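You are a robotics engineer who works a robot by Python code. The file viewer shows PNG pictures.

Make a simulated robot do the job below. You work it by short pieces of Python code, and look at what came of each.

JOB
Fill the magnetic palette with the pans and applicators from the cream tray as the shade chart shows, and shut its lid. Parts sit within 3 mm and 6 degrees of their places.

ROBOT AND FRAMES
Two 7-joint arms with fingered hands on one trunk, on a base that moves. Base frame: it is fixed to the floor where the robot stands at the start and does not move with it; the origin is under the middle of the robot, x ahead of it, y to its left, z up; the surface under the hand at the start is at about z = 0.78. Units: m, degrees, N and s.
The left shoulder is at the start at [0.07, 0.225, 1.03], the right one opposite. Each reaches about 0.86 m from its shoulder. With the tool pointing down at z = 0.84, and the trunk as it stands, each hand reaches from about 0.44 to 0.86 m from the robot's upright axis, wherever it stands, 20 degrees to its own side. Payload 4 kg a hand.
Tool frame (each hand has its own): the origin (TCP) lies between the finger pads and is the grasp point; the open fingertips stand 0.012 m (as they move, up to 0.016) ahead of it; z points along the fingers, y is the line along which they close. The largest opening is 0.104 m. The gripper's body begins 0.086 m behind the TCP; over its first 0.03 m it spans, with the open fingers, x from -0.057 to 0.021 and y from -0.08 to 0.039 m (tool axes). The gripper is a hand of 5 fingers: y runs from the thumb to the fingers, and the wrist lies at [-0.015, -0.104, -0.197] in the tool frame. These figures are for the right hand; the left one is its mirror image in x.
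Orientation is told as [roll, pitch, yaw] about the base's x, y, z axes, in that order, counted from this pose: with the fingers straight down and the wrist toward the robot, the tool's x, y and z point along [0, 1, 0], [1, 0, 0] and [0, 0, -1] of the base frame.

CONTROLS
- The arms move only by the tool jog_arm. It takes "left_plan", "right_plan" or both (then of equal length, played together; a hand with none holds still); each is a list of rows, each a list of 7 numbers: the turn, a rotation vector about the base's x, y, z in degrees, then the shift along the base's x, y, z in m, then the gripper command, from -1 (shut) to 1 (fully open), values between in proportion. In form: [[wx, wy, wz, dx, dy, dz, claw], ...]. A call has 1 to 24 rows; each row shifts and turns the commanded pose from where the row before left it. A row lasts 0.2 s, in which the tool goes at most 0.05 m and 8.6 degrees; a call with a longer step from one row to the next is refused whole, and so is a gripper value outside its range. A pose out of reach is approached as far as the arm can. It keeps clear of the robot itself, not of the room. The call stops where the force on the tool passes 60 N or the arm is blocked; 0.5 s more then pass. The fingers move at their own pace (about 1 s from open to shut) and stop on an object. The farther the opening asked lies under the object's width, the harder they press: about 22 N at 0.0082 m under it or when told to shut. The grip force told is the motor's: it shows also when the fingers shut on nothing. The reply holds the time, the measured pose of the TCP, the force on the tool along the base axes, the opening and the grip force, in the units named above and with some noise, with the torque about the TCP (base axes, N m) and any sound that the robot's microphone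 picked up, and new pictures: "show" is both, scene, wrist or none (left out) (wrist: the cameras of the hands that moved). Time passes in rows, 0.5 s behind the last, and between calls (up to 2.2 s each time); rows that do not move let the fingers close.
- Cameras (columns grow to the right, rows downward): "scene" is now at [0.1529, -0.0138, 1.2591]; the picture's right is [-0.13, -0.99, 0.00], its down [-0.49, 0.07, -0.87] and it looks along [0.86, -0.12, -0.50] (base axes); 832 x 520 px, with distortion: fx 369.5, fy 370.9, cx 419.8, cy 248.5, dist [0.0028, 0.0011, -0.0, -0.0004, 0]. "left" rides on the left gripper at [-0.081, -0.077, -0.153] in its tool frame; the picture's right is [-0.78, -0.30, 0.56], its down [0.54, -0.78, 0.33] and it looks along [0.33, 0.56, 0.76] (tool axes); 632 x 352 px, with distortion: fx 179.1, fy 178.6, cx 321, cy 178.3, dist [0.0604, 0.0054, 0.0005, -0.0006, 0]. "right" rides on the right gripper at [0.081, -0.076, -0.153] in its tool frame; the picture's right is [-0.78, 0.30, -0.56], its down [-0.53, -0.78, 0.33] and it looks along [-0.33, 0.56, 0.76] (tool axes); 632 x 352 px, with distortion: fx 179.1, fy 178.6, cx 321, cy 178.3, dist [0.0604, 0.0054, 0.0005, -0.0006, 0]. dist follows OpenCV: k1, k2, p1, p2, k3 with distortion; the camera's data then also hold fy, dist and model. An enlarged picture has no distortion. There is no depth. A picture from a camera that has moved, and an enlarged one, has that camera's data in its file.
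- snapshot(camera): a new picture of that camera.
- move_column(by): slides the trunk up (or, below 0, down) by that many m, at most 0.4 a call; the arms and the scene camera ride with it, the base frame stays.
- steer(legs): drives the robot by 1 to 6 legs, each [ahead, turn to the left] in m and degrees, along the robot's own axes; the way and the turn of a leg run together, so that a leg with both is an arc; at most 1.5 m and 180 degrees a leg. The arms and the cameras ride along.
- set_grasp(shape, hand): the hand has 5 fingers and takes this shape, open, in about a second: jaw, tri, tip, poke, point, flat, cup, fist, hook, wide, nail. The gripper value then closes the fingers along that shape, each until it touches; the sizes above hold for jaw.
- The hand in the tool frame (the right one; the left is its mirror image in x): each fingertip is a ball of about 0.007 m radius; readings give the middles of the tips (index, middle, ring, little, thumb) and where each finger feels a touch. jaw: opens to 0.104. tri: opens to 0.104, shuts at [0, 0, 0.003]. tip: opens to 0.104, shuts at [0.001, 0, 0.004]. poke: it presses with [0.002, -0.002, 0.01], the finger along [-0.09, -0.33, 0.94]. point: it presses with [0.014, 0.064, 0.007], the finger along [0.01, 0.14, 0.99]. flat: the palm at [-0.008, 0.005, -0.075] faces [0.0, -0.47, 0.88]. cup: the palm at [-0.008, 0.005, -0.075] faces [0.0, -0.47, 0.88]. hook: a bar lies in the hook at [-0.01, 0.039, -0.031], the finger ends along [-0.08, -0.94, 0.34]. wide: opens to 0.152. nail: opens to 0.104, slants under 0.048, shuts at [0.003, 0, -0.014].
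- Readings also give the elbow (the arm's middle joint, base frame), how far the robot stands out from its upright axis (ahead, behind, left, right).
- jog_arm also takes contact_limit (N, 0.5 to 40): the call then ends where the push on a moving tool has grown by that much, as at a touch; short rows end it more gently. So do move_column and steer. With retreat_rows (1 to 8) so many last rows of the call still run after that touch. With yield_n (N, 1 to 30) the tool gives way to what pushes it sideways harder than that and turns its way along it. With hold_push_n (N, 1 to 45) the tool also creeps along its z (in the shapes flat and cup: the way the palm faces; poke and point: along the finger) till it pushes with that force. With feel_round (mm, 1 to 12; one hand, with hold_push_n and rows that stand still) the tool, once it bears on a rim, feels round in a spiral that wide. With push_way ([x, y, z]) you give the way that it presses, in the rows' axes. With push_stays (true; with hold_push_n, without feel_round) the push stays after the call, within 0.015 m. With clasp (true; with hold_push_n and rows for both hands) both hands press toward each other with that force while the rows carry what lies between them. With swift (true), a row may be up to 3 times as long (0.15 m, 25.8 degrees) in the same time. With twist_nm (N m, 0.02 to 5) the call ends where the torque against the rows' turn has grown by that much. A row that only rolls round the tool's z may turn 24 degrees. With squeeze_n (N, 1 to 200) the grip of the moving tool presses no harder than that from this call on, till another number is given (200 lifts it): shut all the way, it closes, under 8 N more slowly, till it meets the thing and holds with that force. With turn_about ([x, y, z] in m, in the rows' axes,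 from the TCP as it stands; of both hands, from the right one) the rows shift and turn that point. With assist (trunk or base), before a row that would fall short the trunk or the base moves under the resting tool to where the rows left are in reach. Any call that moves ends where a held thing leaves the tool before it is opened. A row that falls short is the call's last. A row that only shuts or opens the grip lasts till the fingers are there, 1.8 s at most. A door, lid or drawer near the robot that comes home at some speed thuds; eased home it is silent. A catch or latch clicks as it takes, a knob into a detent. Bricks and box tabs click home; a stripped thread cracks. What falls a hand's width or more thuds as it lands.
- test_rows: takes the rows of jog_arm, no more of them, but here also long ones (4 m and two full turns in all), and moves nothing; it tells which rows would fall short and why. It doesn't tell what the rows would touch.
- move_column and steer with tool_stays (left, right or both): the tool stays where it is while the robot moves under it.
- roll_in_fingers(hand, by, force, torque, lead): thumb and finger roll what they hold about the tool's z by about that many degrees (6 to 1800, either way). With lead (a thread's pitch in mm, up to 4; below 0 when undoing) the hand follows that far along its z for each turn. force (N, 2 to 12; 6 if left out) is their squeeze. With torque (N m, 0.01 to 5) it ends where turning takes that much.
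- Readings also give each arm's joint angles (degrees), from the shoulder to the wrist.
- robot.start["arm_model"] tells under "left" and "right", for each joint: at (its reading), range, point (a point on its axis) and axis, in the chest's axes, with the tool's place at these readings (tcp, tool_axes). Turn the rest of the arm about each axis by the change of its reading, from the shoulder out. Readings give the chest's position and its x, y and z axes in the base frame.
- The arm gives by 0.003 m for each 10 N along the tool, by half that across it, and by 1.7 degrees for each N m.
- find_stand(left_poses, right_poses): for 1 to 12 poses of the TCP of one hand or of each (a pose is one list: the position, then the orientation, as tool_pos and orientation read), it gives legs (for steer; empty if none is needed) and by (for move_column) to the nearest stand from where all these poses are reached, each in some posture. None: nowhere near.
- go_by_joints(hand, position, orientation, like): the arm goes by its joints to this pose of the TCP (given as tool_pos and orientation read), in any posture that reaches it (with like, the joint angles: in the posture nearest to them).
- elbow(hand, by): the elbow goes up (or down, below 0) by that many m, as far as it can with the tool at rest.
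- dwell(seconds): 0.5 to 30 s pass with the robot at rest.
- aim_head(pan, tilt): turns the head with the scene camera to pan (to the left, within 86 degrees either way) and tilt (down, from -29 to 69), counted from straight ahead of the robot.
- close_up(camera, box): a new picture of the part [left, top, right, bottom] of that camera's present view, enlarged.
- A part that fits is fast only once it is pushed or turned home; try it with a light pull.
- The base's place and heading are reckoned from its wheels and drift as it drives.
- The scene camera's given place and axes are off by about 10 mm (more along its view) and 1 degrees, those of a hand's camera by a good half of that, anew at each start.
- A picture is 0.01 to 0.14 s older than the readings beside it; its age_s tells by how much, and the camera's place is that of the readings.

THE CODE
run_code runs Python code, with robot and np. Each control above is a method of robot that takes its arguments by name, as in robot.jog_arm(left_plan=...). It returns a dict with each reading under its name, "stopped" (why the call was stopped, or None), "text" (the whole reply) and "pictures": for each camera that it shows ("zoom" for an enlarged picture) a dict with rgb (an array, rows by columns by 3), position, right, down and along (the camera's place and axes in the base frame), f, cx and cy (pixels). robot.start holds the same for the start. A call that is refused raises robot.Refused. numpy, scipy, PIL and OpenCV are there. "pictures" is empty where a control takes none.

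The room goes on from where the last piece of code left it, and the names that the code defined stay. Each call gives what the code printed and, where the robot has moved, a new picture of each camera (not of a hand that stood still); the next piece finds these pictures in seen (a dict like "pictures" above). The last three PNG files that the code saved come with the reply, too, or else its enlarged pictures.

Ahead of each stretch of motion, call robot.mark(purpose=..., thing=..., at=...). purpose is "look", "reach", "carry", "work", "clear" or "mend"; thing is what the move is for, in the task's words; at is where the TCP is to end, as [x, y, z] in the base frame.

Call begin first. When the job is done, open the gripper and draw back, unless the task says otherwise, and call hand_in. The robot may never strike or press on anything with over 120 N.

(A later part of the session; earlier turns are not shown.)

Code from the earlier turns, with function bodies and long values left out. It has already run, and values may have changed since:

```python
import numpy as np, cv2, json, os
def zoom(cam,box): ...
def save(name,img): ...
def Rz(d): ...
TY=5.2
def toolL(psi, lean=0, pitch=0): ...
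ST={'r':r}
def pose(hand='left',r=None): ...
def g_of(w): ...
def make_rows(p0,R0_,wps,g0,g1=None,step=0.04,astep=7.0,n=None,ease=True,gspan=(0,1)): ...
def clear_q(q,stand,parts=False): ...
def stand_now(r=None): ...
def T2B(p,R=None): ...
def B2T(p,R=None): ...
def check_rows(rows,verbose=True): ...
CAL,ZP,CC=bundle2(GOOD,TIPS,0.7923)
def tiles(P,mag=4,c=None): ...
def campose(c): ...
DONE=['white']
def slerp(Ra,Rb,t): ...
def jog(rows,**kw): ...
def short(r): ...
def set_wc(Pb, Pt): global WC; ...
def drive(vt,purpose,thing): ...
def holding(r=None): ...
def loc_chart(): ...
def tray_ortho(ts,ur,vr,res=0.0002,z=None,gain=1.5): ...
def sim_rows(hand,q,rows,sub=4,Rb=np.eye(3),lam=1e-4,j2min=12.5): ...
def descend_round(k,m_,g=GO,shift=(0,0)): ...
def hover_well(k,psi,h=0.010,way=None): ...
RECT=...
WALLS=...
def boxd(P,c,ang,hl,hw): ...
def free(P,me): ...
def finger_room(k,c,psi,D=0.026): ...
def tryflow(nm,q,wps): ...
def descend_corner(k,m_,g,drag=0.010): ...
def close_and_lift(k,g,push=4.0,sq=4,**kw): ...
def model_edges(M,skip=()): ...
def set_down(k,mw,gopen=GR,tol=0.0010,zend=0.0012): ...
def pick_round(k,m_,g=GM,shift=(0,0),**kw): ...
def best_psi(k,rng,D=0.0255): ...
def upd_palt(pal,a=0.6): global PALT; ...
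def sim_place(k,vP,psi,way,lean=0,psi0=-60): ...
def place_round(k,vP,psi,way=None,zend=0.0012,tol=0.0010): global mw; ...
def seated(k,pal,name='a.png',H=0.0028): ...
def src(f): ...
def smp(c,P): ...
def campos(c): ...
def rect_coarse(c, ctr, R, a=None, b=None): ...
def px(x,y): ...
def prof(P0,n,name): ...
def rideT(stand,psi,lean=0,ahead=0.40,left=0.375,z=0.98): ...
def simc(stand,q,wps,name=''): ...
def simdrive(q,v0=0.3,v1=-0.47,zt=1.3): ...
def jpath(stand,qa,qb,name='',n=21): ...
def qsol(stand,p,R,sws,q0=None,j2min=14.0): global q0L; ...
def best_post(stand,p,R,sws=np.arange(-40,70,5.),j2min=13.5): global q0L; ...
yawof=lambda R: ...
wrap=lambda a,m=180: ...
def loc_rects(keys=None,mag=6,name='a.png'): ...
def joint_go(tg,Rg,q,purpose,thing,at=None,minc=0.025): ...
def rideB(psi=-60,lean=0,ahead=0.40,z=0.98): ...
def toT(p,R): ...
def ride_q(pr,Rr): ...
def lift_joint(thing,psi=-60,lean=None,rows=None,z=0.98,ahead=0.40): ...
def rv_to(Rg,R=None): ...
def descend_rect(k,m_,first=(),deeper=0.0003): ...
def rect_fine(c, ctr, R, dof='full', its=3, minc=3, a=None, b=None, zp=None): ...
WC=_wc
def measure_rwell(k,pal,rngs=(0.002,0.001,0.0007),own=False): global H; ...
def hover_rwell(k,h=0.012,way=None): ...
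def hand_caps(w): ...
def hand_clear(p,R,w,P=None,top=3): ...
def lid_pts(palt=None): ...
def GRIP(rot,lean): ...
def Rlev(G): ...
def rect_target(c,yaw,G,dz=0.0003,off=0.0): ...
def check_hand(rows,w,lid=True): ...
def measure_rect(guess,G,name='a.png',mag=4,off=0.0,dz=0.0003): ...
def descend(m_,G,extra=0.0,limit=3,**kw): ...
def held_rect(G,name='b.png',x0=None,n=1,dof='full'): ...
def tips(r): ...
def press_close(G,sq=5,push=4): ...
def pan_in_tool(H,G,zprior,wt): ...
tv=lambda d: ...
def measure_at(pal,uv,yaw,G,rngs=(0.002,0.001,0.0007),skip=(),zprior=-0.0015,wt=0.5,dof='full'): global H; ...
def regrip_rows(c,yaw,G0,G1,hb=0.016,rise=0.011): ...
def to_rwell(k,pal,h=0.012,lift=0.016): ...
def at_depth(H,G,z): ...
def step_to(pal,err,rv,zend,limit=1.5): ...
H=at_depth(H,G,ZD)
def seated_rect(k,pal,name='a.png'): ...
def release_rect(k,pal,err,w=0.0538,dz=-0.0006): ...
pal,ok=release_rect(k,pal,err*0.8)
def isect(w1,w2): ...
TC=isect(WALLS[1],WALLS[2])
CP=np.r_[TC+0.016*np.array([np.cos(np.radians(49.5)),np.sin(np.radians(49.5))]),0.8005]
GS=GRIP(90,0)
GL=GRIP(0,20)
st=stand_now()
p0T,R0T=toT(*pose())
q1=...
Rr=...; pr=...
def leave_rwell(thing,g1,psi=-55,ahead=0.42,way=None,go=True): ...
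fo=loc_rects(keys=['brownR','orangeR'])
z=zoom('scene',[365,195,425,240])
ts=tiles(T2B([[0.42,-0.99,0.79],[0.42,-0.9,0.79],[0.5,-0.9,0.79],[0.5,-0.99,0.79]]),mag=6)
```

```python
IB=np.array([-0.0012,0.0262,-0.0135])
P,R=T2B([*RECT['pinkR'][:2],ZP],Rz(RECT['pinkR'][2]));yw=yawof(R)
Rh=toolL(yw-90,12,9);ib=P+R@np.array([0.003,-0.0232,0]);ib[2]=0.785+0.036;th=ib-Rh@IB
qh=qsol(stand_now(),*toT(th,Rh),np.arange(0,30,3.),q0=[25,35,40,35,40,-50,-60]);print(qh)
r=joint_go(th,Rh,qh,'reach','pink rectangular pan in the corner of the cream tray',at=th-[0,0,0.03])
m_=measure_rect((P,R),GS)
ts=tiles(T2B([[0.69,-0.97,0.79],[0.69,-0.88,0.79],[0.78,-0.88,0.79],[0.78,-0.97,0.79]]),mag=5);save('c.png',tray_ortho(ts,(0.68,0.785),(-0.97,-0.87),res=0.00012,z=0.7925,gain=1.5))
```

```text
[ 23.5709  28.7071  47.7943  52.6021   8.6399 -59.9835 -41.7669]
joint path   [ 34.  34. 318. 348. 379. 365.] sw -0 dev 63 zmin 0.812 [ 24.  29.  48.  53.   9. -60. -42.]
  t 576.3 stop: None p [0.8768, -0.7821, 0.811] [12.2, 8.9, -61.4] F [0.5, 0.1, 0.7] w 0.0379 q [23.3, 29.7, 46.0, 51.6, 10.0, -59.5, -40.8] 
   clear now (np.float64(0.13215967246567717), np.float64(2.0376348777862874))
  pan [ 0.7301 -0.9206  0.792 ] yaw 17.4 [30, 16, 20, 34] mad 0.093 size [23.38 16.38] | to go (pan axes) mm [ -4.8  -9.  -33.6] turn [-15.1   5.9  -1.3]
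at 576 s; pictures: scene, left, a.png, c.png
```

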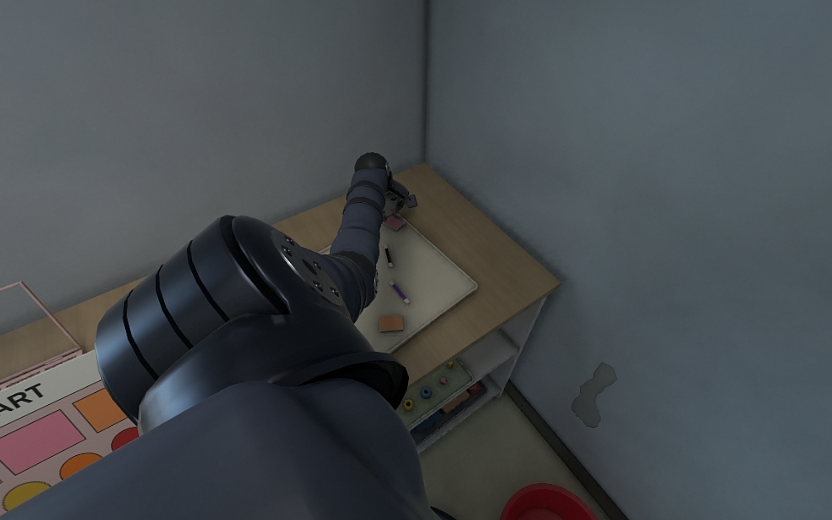

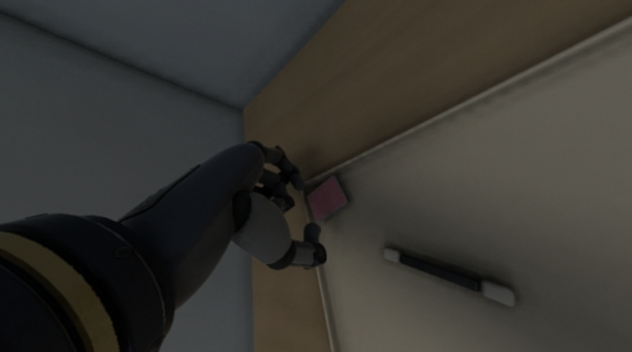

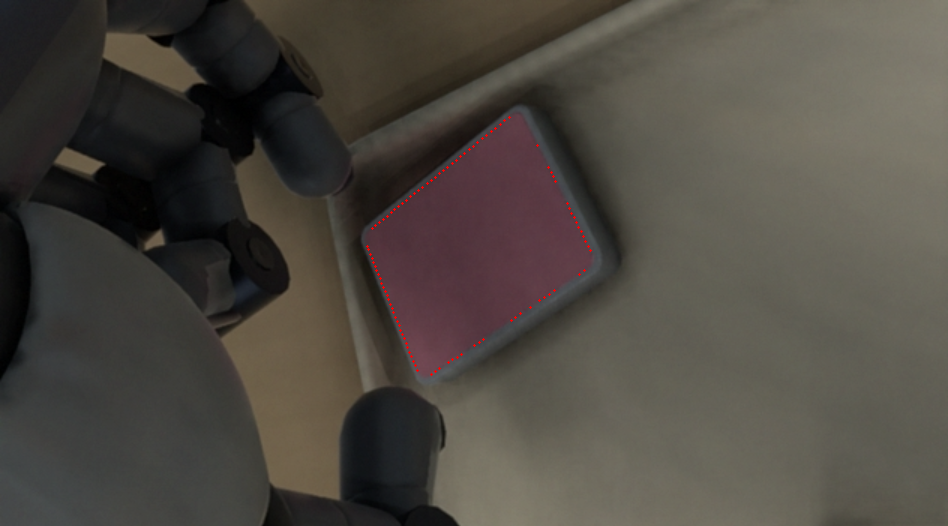

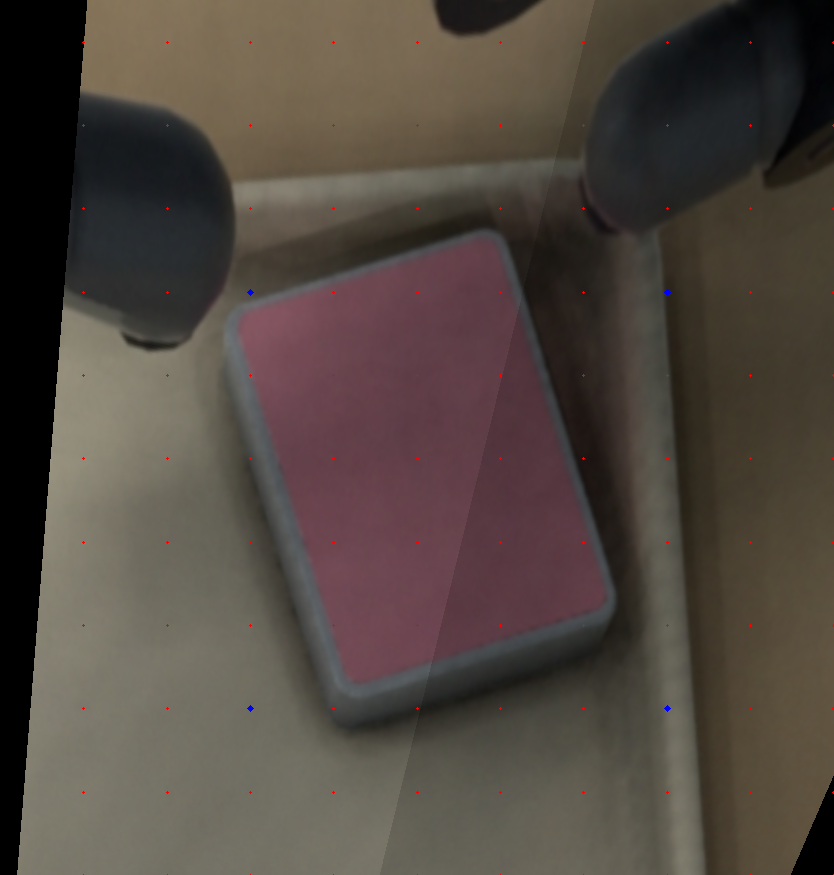

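```python
c_,R_=m_['c'],m_['R'];yw=yawof(R_);p0,R0_=pose();Rh=toolL(yw-90,12,9);Rf=Rz(yw)@Rlev(GS)
def ibp(s,h,x): q=c_+R_@np.array([x,-0.0177-0.0053+s,0]);q[2]=0.785+h;return q
seq=[(0,0.026,0.003,0),(0,0.018,0.003,0),(0,0.0134,0.003,0),(0.003,0.0122,0.0025,0.1),(0.007,0.0106,0.0015,0.3),(0.012,0.0094,0.0005,0.55),(0.017,0.0087,0,0.8),(0.022,0.0083,0,1.0)]
rows=[];p,Rr=p0,R0_
for s_,h,x,t in seq:
    Rn=slerp(Rh,Rf,t);pn=ibp(s_,h,x)-Rn@IB;rows.append([*rv_to(Rn,Rr),*(pn-p),GS['g']]);p,Rr=pn,Rn
rows=np.round(rows,5).tolist();print(check_rows(rows),robot.test_rows(left_plan=rows)['text'].split('\n')[0])
robot.mark(purpose='work',thing='pink rectangular pan, drawn out of the tray corner',at=p.tolist())
r=jog(rows,contact_limit=3);short(r);tips(r)
m2=measure_rect((c_+R_@np.array([0,0.021 if r['stopped'] is None else 0.0,0]),R_),GS)
```

```text
rows 8 clear [108. 108. 306. 335. 480. 423.] swivel end -1 q end [ 19.  30.  57.  47.  31. -56. -56.]
0.10772931024459506 every row is in reach
  t 578.4 stop: stopped in row 6 (left hand): the force on the tool changed by as much as was asked; the commanded pose now lies on the row's line, as far along as the tool got p [0.8742, -0.7795, 0.7886] [9.4, 5.8, -62.3] F [-0.5, -0.7, 0.3] w 0.0386 q [22.4, 30.2, 48.1, 46.8, 16.2, -54.3, -45.6] 
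  tips [-0.0021, 0.0262, -0.0134] [-0.0013, -0.0282, -0.0153] ff 0.0 touch [[-0.005, 0.0234, -0.0075], None, None, None, None]
  pan [ 0.7288 -0.9184  0.792 ] yaw 18.1 [30, 30, 34, 33] mad 0.070 size [23.58 16.58] | to go (pan axes) mm [ -4.5  -7.7 -11.2] turn [-11.2   4.9  -0. ]
at 578 s; pictures: scene, left, a.png
```

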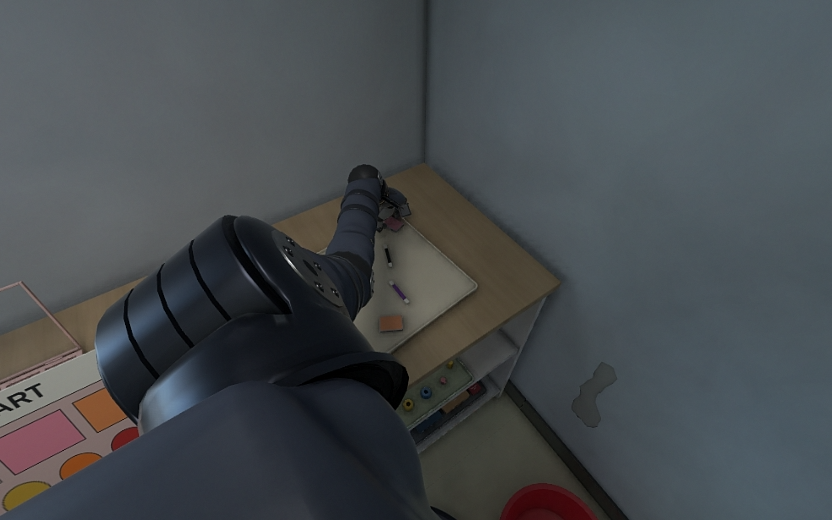

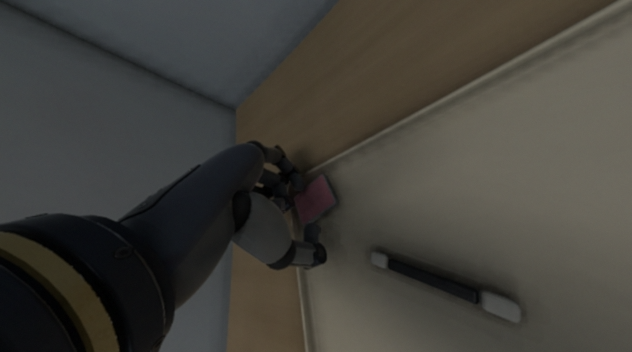

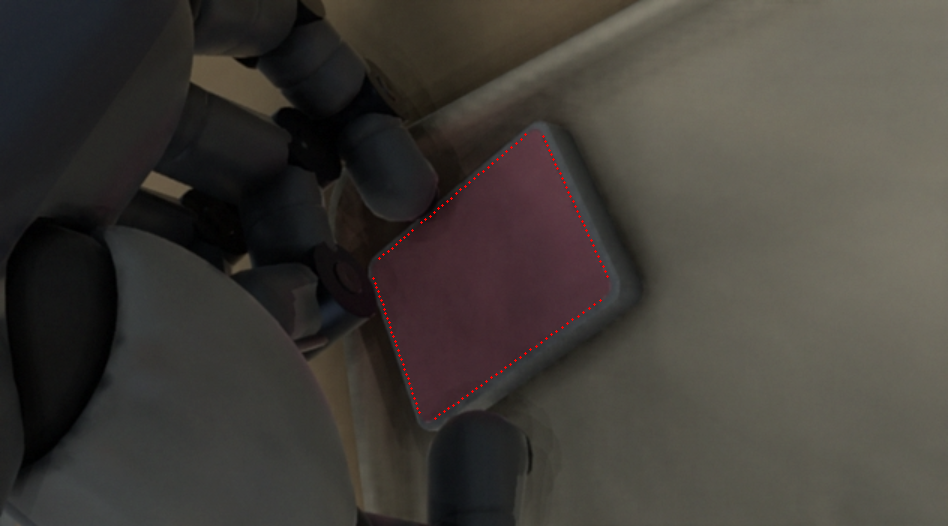

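```python
c_,R_=m2['c'],m2['R'];p0,R0_=pose()
for nm,x in (('touch',r['left_touch'][0]),('index',r['left_fingertips'][0]),('thumb',r['left_fingertips'][4])):
    q=p0+R0_@np.array(x);print(nm,((q-c_)@R_*1e3).round(1)[:2],'above floor %.1f'%((q[2]-0.785)*1e3),B2T(q).round(4))
ts=tiles(T2B([[0.69,-0.97,0.79],[0.69,-0.88,0.79],[0.78,-0.88,0.79],[0.78,-0.97,0.79]]),mag=5);save('c.png',tray_ortho(ts,(0.68,0.785),(-0.97,-0.87),res=0.00012,z=0.7925,gain=1.8))
z=zoom('scene',[372,195,418,235]);save('b.png',cv2.convertScaleAbs(z['rgb'],alpha=2.0))
```

```text
touch [ -0.1 -15.8] above floor 7.8 [ 0.7336 -0.9335  0.7928]
index [  1.8 -19.2] above floor 13.8 [ 0.7365 -0.9361  0.7988]
thumb [ 1.9 34.7] above floor 21.3 [ 0.7198 -0.8848  0.8063]
at 578 s; pictures: c.png, b.png
```

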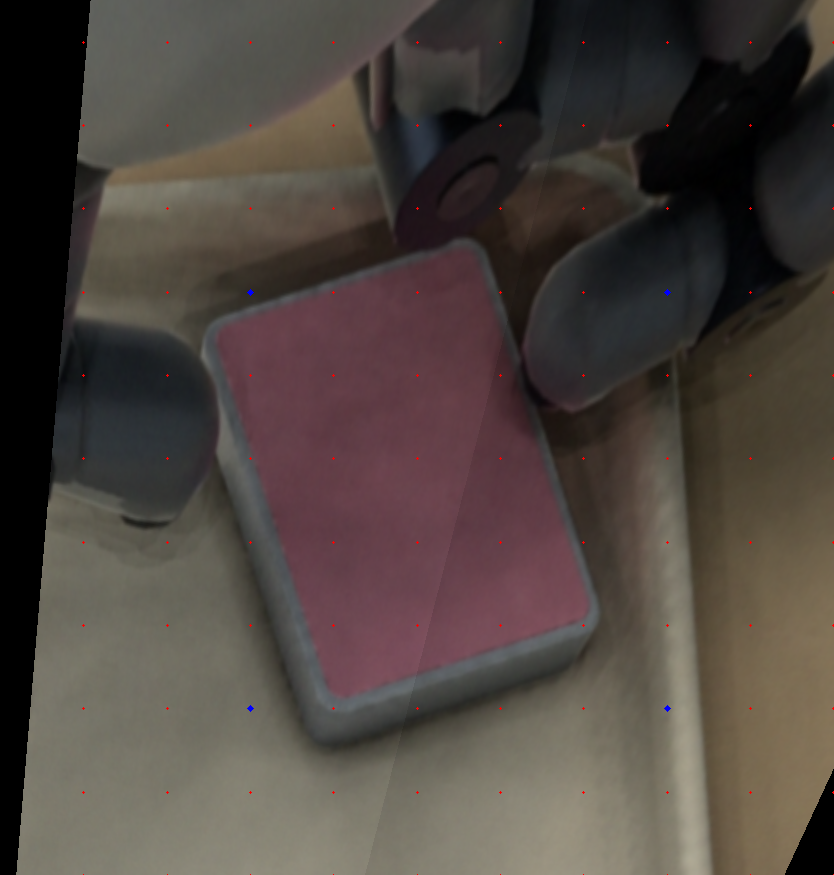

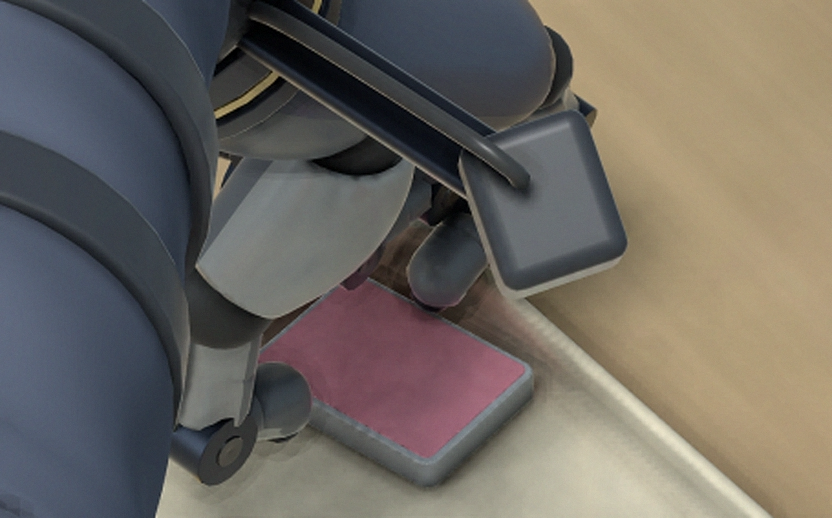

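```python
yw=yawof(R_);Rf=Rz(yw)@Rlev(GS);IB=np.array(r['left_fingertips'][0])*0.5+IB*0.5
def ibp(s,h,x): q=c_+R_@np.array([x,-0.0177-0.0058+s,0]);q[2]=0.785+h;return q
seq=[(0,0.0142,0.002,0),(0,0.0113,0.002,0),(0,0.0113,0.002,0),(0.004,0.0106,0.0015,0.05),(0.008,0.0097,0.001,0.25),(0.013,0.0090,0.0005,0.55),(0.017,0.0086,0,0.8),(0.020,0.0083,0,1.0)]
rows=[];p,Rr=p0,R0_
for s_,h,x,t in seq:
    Rn=slerp(R0_,Rf,t);pn=ibp(s_,h,x)-Rn@IB;rows.append([*rv_to(Rn,Rr),*(pn-p),GS['g']]);p,Rr=pn,Rn
rows=np.round(rows,5).tolist()
robot.mark(purpose='mend',thing='pink rectangular pan, drawn out of the tray corner after the nail slipped onto its edge',at=p.tolist())
r=jog(rows,contact_limit=3.5);short(r);tips(r)
m2=measure_rect((c_+R_@np.array([0,0.020 if r['stopped'] is None else 0.005,0]),R_),GS)
```

```text
t 579.6 stop: stopped in row 4 (left hand): the force on the tool changed by as much as was asked; the commanded pose now lies on the row's line, as far along as the tool got p [0.8781, -0.7844, 0.7883] [8.3, 5.2, -62.5] F [-2.0, 2.2, 3.6] w 0.037 q [23.9, 31.3, 48.0, 43.7, 17.3, -53.3, -46.6] 
  tips [-0.0024, 0.0254, -0.014] [-0.0013, -0.0282, -0.0153] ff 0.2 touch [[-0.0027, 0.0305, -0.0087], None, None, None, None]
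  pan [ 0.729  -0.9201  0.792 ] yaw 18.3 [28, 30, 25, 34] mad 0.063 size [23.58 16.56] | to go (pan axes) mm [ -4.3  -3.9 -11.2] turn [-10.1   4.1   0.2]
at 580 s; pictures: scene, left, a.png
```

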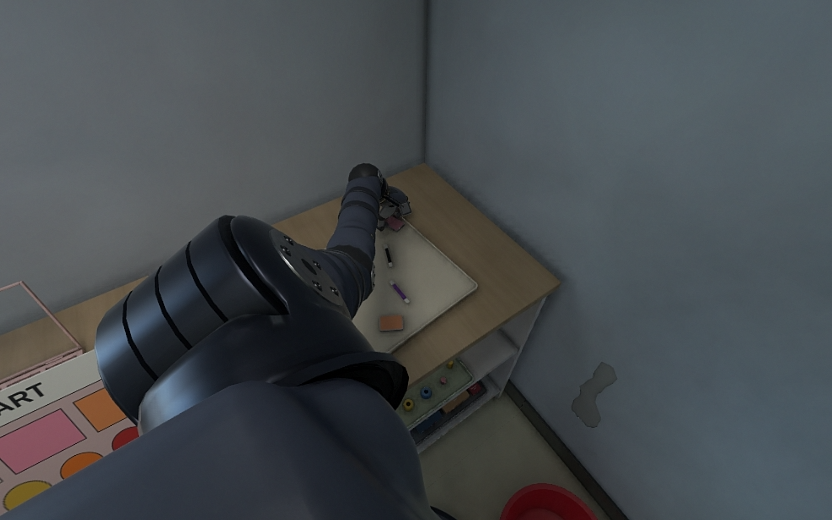

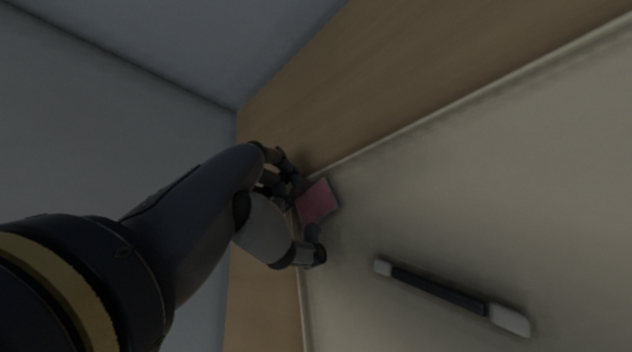

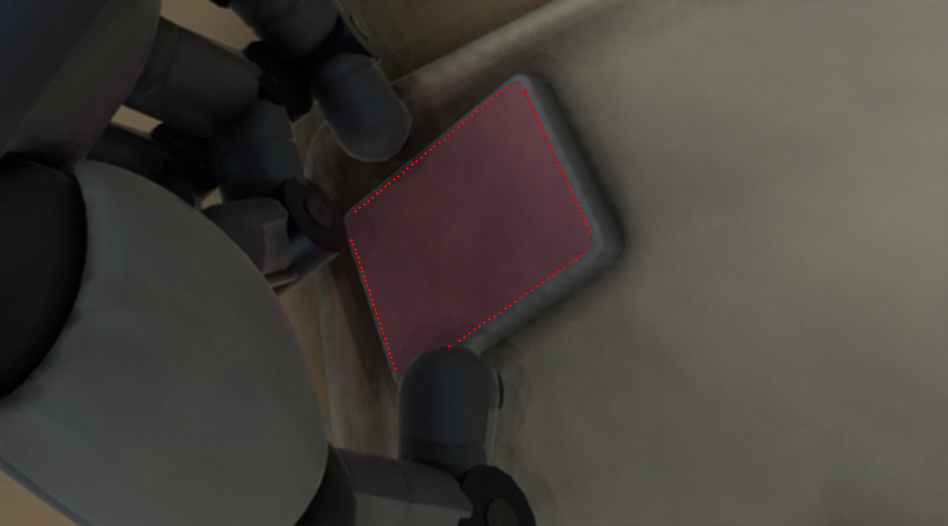

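```python
c_,R_=m2['c'],m2['R'];p0,R0_=pose();q=p0+R0_@np.array(r['left_fingertips'][0]);print('index',((q-c_)@R_*1e3).round(1)[:2],(q[2]-0.785)*1e3)
yw=yawof(R_);Rf=Rz(yw)@Rlev(GS);rows=[];p,Rr=p0,R0_;b0=p0+R0_@IB
for s_,t in ((0.0015,0),(0.004,0),(0.007,0.1),(0.011,0.3),(0.015,0.55),(0.019,0.8),(0.0225,1.0)):
    Rn=slerp(R0_,Rf,t);pn=b0+R_@np.array([-0.002*t,s_,0])-Rn@IB;rows.append([*rv_to(Rn,Rr),*(pn-p),GS['g']]);p,Rr=pn,Rn
rows=np.round(rows,5).tolist()
r=jog(rows,hold_push_n=1.5,push_way=[0,0,-1]);short(r);tips(r)
m2=measure_rect((c_+R_@np.array([0,0.016,0]),R_),GS)
if m2:
  p0,R0_=pose()
  for nm,x in (('index',r['left_fingertips'][0]),('thumb',r['left_fingertips'][4])):
    q=p0+R0_@np.array(x);print(nm,((q-m2['c'])@m2['R']*1e3).round(1)[:2],'above floor %.1f'%((q[2]-0.785)*1e3),B2T(q).round(4))
```

```text
index [  3.  -22.8] 14.44924958583471
  t 581.5 stop: None p [0.8647, -0.7697, 0.7832] [0.0, -1.6, -62.5] F [-0.6, 0.5, 1.7] w 0.0404 q [18.2, 29.4, 55.9, 48.2, 30.6, -56.0, -53.9] 
  tips [-0.0008, 0.0273, -0.0151] [-0.0023, -0.0281, -0.015] ff 0.1 touch [[-0.002, 0.0233, -0.0076], None, None, None, None]
  pan [ 0.7202 -0.903   0.792 ] yaw 25.9 [23, 30, 34, 21] mad 0.034 size [23.49 16.57] | to go (pan axes) mm [-3.9 -5.2 -5.3] turn [-0.3 -0.1  7.5]
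index [  1.4 -23.4] above floor 14.1 [ 0.7317 -0.9234  0.7991]
thumb [ 7.2 31.7] above floor 12.4 [ 0.7129 -0.8713  0.7974]
at 581 s; pictures: scene, left, a.png
```

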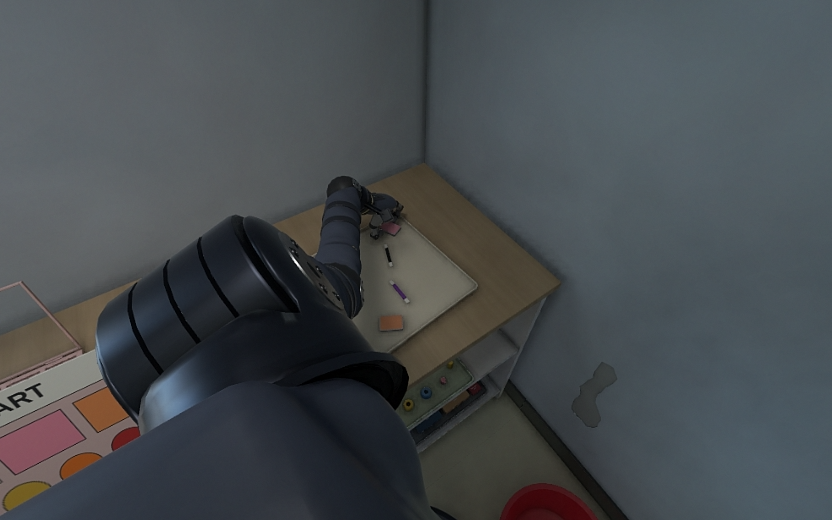

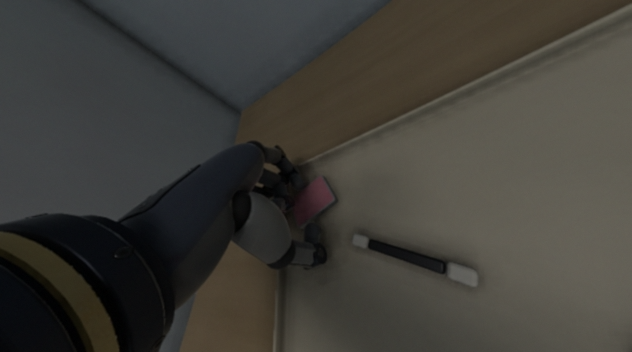

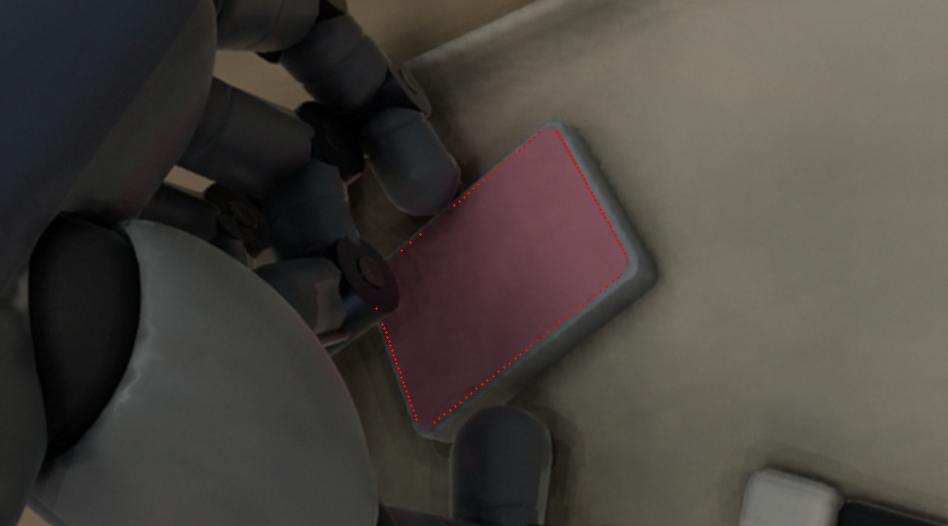

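```python
G=GS;c_,R_=m2['c'],m2['R'];yw=yawof(R_);Rf=Rz(yw)@Rlev(GS);p0,R0_=pose();IB=np.array([-0.0012,0.0268,-0.0140]);rows=[];p,Rr=p0,R0_
def ibq(y,h,x): q=c_+R_@np.array([x,y,0]);q[2]=0.785+h;return q
for y,h,x,t in ((-0.0240,0.0150,0.001,0.4),(-0.0256,0.0140,0,1),(-0.0256,0.0110,0,1),(-0.0252,0.0090,0,1),(-0.0250,0.0077,0,1)):
    Rn=slerp(R0_,Rf,t);pn=ibq(y,h,x)-Rn@IB;rows.append([*rv_to(Rn,Rr),*(pn-p),GS['g']]);p,Rr=pn,Rn
robot.mark(purpose='reach',thing='pink rectangular pan in the cream tray',at=p.tolist())
r=jog(np.round(rows,5).tolist(),contact_limit=3.5);short(r);tips(r)
m2=measure_rect((c_,R_),GS)
```

```text
t 582.8 stop: None p [0.8623, -0.772, 0.778] [-0.1, -1.5, -54.7] F [0.5, 0.3, 1.1] w 0.0404 q [18.1, 26.3, 56.3, 51.5, 24.6, -52.6, -44.3] 
  tips [-0.0008, 0.0273, -0.0151] [-0.001, -0.0277, -0.0146] ff 0.0 touch [None, None, None, None, [0.0007, -0.029, -0.0074]]
  pan [ 0.7198 -0.902   0.792 ] yaw 25.8 [11, 30, 34, 21] mad 0.056 size [23.59 16.57] | to go (pan axes) mm [ 0.4 -2.7 -0.5] turn [-0.3 -0.3 -0.3]
at 583 s; pictures: scene, left, a.png
```

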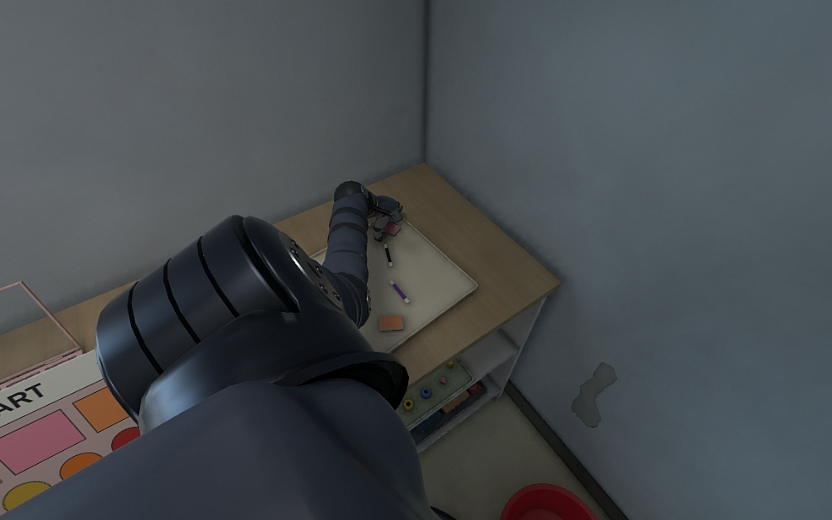

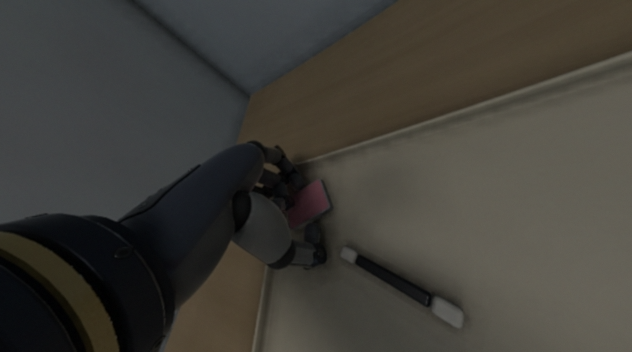

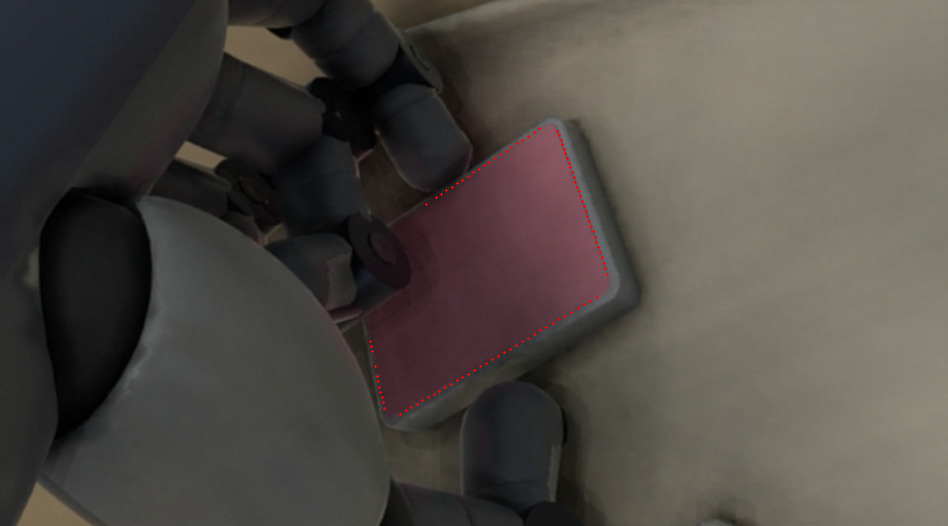

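```python
ZRIM=0.7937;TCC=np.array([0.439,-0.9695]);DG=np.array([np.cos(np.radians(49.5)),np.sin(np.radians(49.5))]);CP=np.r_[TCC+0.0175*DG,ZRIM+0.007]
def to_corner(k,ys,G,h=0.008,via=None):
    P,R=T2B(CP+[0,0,h],Rz(ys));b,_=pan_in_tool(H,G,-0.001,0.5);Rg=R@Rlev(G);tg=P-[0,0,0.007]-Rg@b;p0,R0_=pose();p1=p0+[0,0,0.015]
    mid=(p1+tg)/2;mid[2]=tg[2]+0.003
    rows=[[0,0,0,0,0,0.007,-1],[0,0,0,0,0,0.008,-1]]+make_rows(p1,R0_,[(mid,slerp(R0_,Rg,0.5)),(tg,Rg)],-1,step=0.035)
    a=check_rows(rows);tx=robot.test_rows(left_plan=rows)['text'].split('\n')[0];print(tx)
    if a<0.022 or 'every row' not in tx: return None
    robot.mark(purpose='carry',thing=k[:-1]+' rectangular pan onto the corner of the tray rim, where it can be gripped deep by its ends',at=(tg-[0,0,h]).tolist())
    r=jog(rows);short(r);tips(r);return r
def corner_view(name='c.png',z=None):
    ts=tiles(T2B([[0.41,-1.0,0.79],[0.41,-0.89,0.79],[0.52,-0.89,0.79],[0.52,-1.0,0.79]]),mag=4);im=tray_ortho(ts,(0.41,0.53),(-1.0,-0.88),res=0.00015,z=z or ZRIM,gain=1.5)
    px=lambda q:(int((-0.88-q[1])/0.00015),int((0.53-q[0])/0.00015))
    for a in (4.5,94.5): cv2.line(im,px(TCC),px(TCC+0.1*np.array([np.cos(np.radians(a)),np.sin(np.radians(a))])),(0,255,0),1)
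    if H is not None:
        pt,Rt=campose(ts[0]);q=B2T(pt+Rt@H[0]);cv2.circle(im,px(q),4,(255,255,0),-1);print('  pan centre',q.round(4),'want',CP.round(4))
    save(name,im);return ts
k='pinkR';H=press_close(G,sq=4)
if holding() and H is not None and (Rlev(G)@(H[0]-G['PB']))[2]>-0.002:
    r=to_corner(k,-40.5,G)
    if r and holding(): H=held_rect(G,x0=H) or H;ts=corner_view()
```

```text
t 584.5 stop: None p [0.8622, -0.7721, 0.7775] [0.0, -1.4, -54.7] F [-2.1, 0.5, 4.7] w 0.0318 q [18.3, 26.5, 56.2, 50.9, 24.5, -52.4, -44.4] 
  tips [-0.0023, 0.0218, -0.014] [-0.002, -0.0253, -0.0155] ff 4.3 touch [[-0.0015, 0.017, -0.0136], None, None, None, [-0.0002, -0.0224, -0.0114]]
  held rect: top centre rel. ball line (pan axes) mm [-0.15  0.05 -0.02] turn [-0.7 -0.2  0.1] [20, 30, 27, 27] mad 0.028
rows 13 clear [109. 109. 295. 302. 457. 400.] swivel end 6 q end [ 13.  15.  33.  73.  42. -83. -77.]
every row is in reach
  t 587.6 stop: None p [0.6065, -0.8736, 0.7938] [0.1, -2.1, -121.2] F [0.0, -0.8, -0.2] w 0.0311 q [13.1, 14.7, 32.6, 73.1, 42.9, -82.5, -77.4] 
  tips [-0.0023, 0.0218, -0.014] [-0.002, -0.0253, -0.0155] ff 4.5 touch [[-0.0024, 0.0171, -0.0136], None, None, None, [-0.0023, -0.0189, -0.0135]]
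  held rect: top centre rel. ball line (pan axes) mm [-0.2   0.01 -0.57] turn [-1.4 -0.4  0.1] [20, 30, 27, 31] mad 0.016
  pan centre [ 0.4498 -0.9565  0.8084] want [ 0.4504 -0.9562  0.8007]
at 588 s; pictures: scene, left, a.png, b.png, c.png
```

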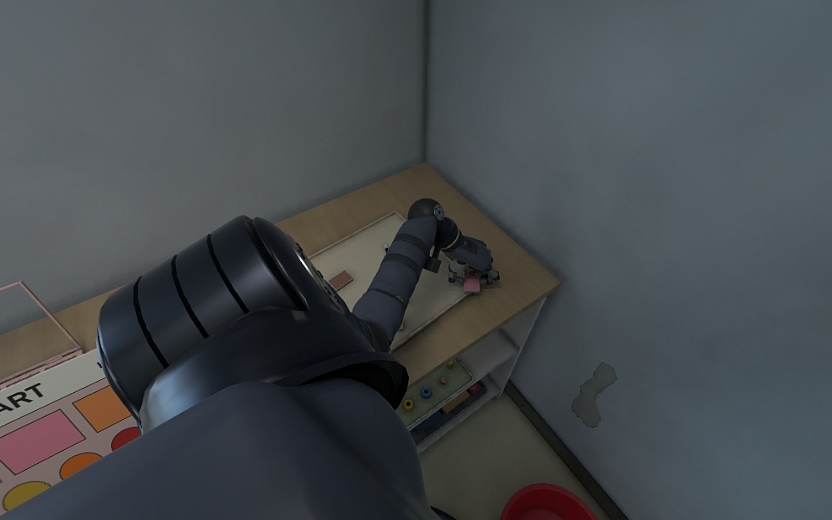

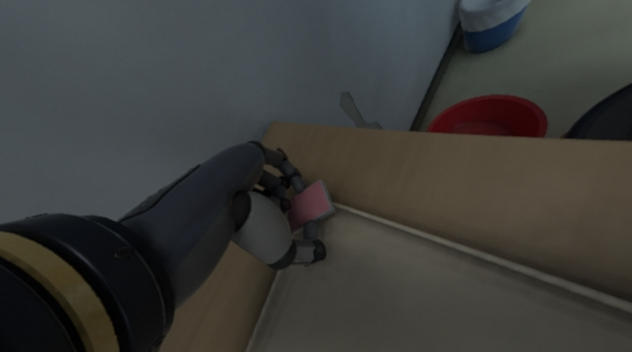

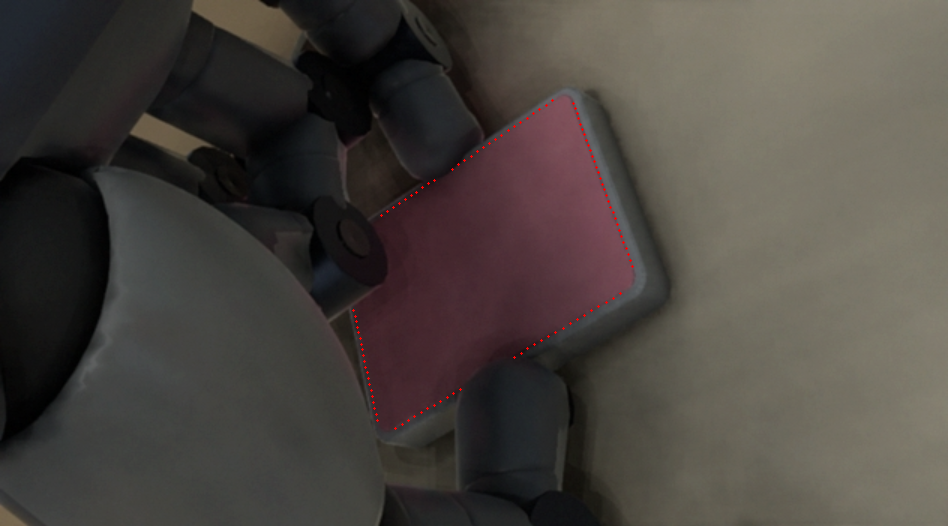

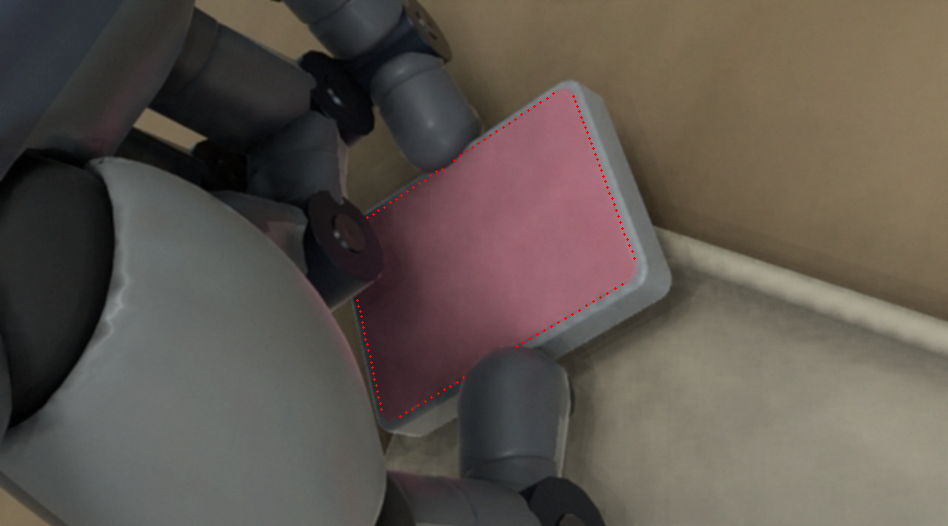

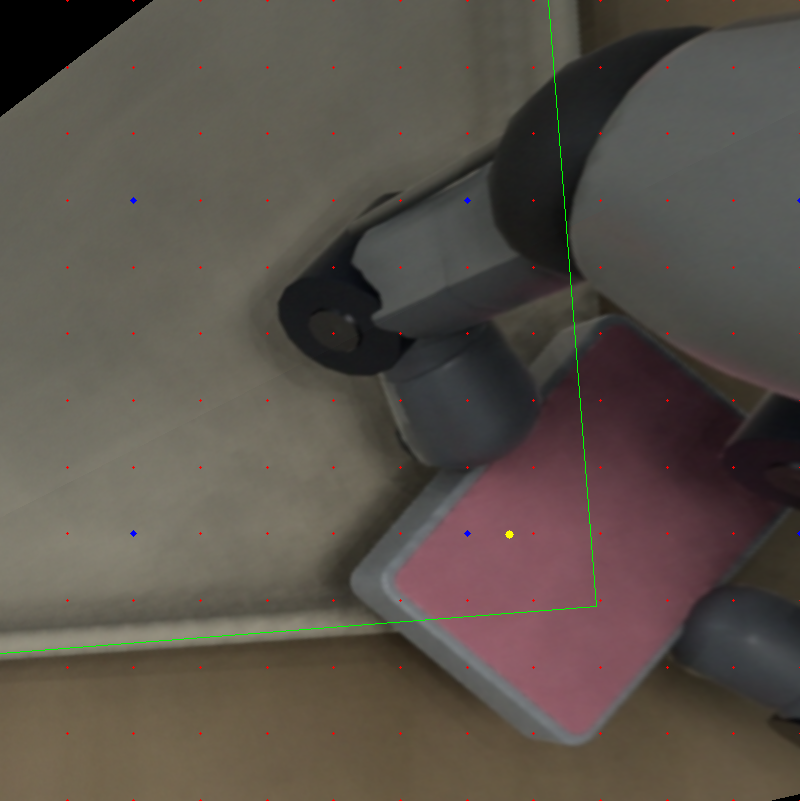

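```python
TCC=np.array([0.4392,-0.9713]);CP=np.r_[TCC+0.0175*DG,ZRIM+0.007]
def down_on_corner(ts,G):
    pt,Rt=campose(ts[0]);d=T2B(CP)-(pt+Rt@H[0]);dz=d[2]-0.0012
    r=jog([[0,0,0,d[0]*.8,d[1]*.8,dz*.4,-1],[0,0,0,d[0]*.2,d[1]*.2,dz*.3,-1],[0,0,0,0,0,dz*.18,-1],[0,0,0,0,0,dz*.12,-1]],contact_limit=1.5);short(r);tips(r);return r
r=down_on_corner(ts,G);H=held_rect(G,x0=H) or H;ts=corner_view()
z=zoom('scene',[445,262,505,307]);save('a.png',cv2.convertScaleAbs(z['rgb'],alpha=2.0))
```

```text
t 588.8 stop: stopped in row 4 (left hand): the force on the tool changed by as much as was asked; the commanded pose now lies on the row's line, as far along as the tool got p [0.606, -0.875, 0.7879] [0.0, -2.2, -121.1] F [0.2, -0.2, 0.4] w 0.0311 q [13.5, 14.8, 32.5, 71.5, 43.0, -81.5, -78.1] 
  tips [-0.0023, 0.0218, -0.014] [-0.002, -0.0253, -0.0155] ff 3.7 touch [[-0.0019, 0.0166, -0.0138], None, None, None, [-0.0017, -0.0184, -0.0152]]
  held rect: top centre rel. ball line (pan axes) mm [-0.27 -0.07 -0.16] turn [-0.7  0.2  0.2] [20, 30, 27, 30] mad 0.021
  pan centre [ 0.4514 -0.9589  0.8015] want [ 0.4506 -0.958   0.8007]
at 589 s; pictures: scene, left, b.png, c.png, a.png
```

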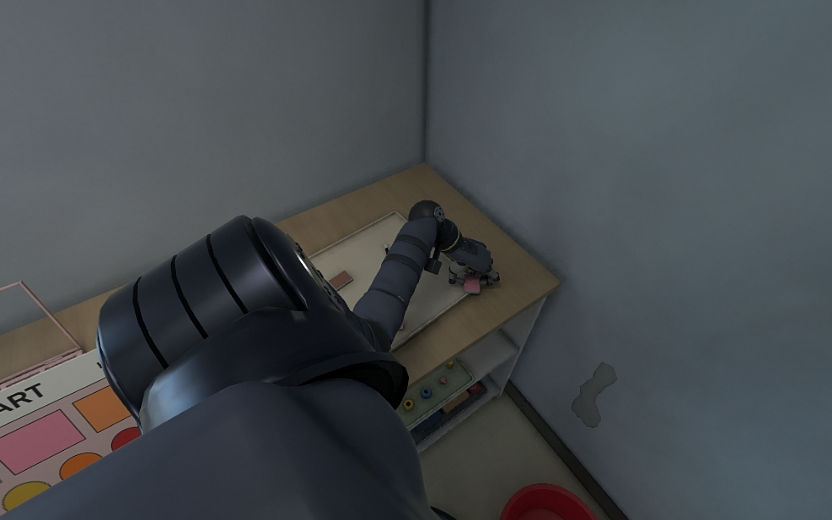

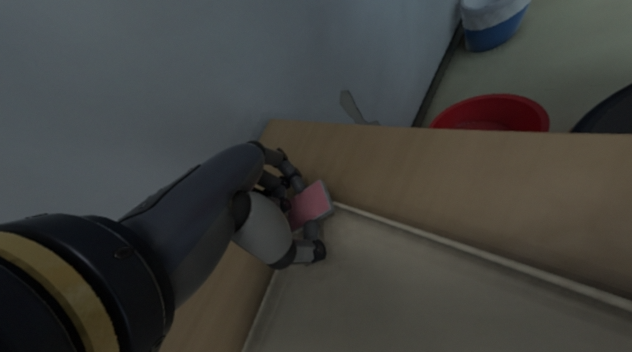

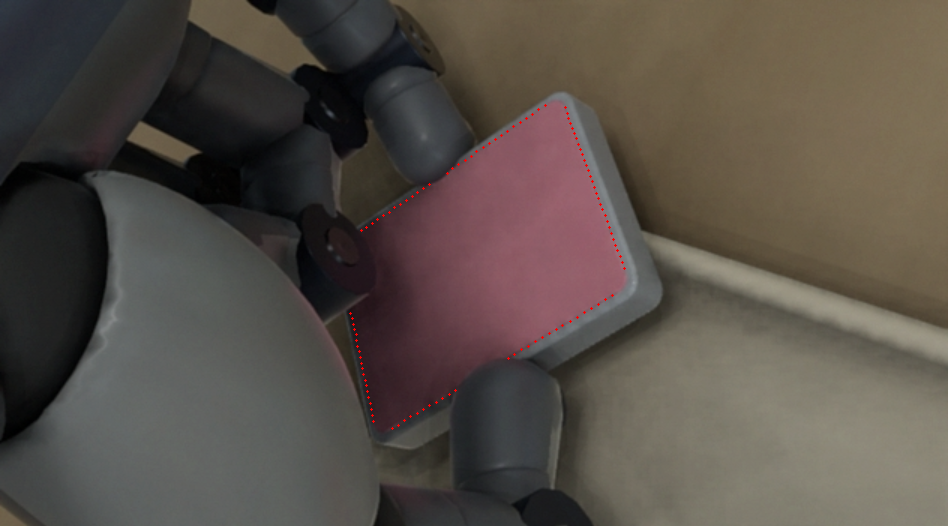

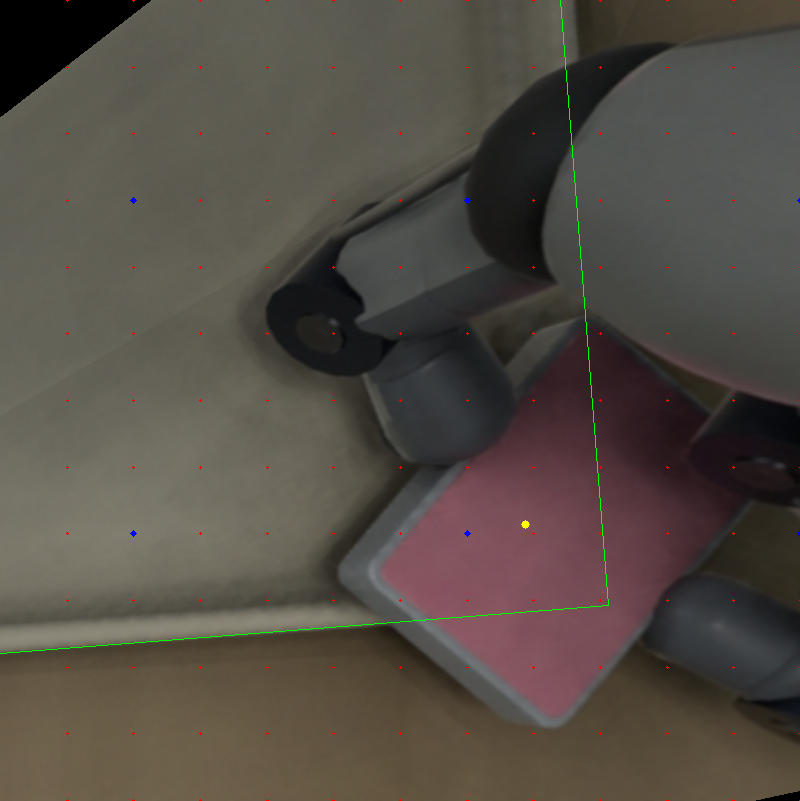

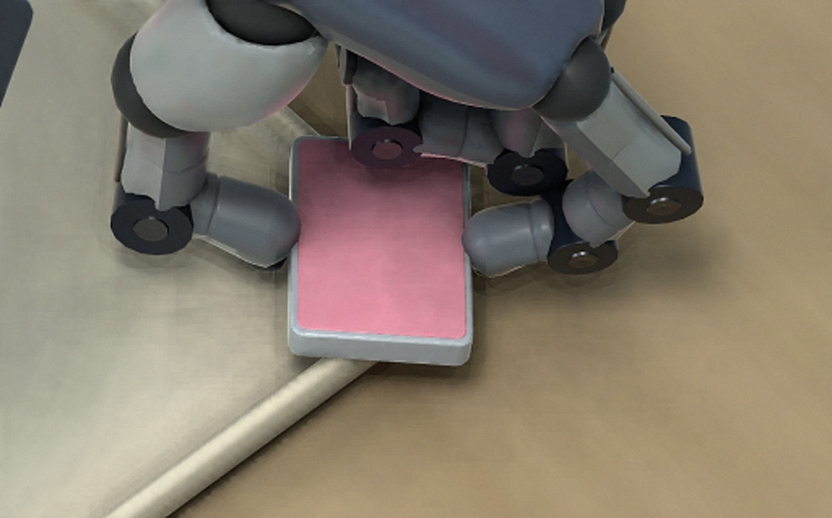

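```python
def regrip(k,G0,ts):
    global G,m_
    pt,Rt=campose(ts[0]);cP=pt+Rt@H[0];yw=yawof(Rt@H[1]);want=-40.5+TY-WC[2];yw=want+wrap(yw-want);G=GL
    rows=regrip_rows(cP,yw,G0,G,hb=0.0165);a=check_rows(rows);tx=robot.test_rows(left_plan=rows)['text'].split('\n')[0];print(tx)
    if a<0.022 or 'every row' not in tx: G=G0;return None
    robot.mark(purpose='reach',thing=k[:-1]+' rectangular pan, by its ends',at=rect_target(cP,yw,G,-0.001)[0].tolist())
    r=jog(rows);short(r);tips(r)
    m_=measure_rect((cP,Rz(yw)),G,off=0.001,dz=-0.0008);return m_
m_=regrip(k,G,ts)
z=zoom('scene',[445,262,505,307]);save('b.png',cv2.convertScaleAbs(z['rgb'],alpha=2.0))
```

```text
rows 15 clear [ 95.  95. 326. 311. 453. 410.] swivel end 16 q end [ 10.  13.  -1.  85. -27. -83.  43.]
every row is in reach
  t 592.9 stop: None p [0.6077, -0.8706, 0.8044] [20.2, -0.1, -31.3] F [0.0, -0.2, -0.6] w 0.05 q [10.0, 11.0, 1.4, 85.0, -28.7, -81.9, 41.2] 
  tips [-0.0007, 0.0319, -0.0127] [-0.0001, -0.033, -0.0129] ff 0.0 touch None
  pan [ 0.4496 -0.9577  0.8015] yaw -39.8 [30, 19, 18, 34] mad 0.051 size [23.44 16.6 ] | to go (pan axes) mm [ -2.    1.3 -16.1] turn [-0.2 -0.2  0.7]
at 593 s; pictures: scene, left, a.png, b.png
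```

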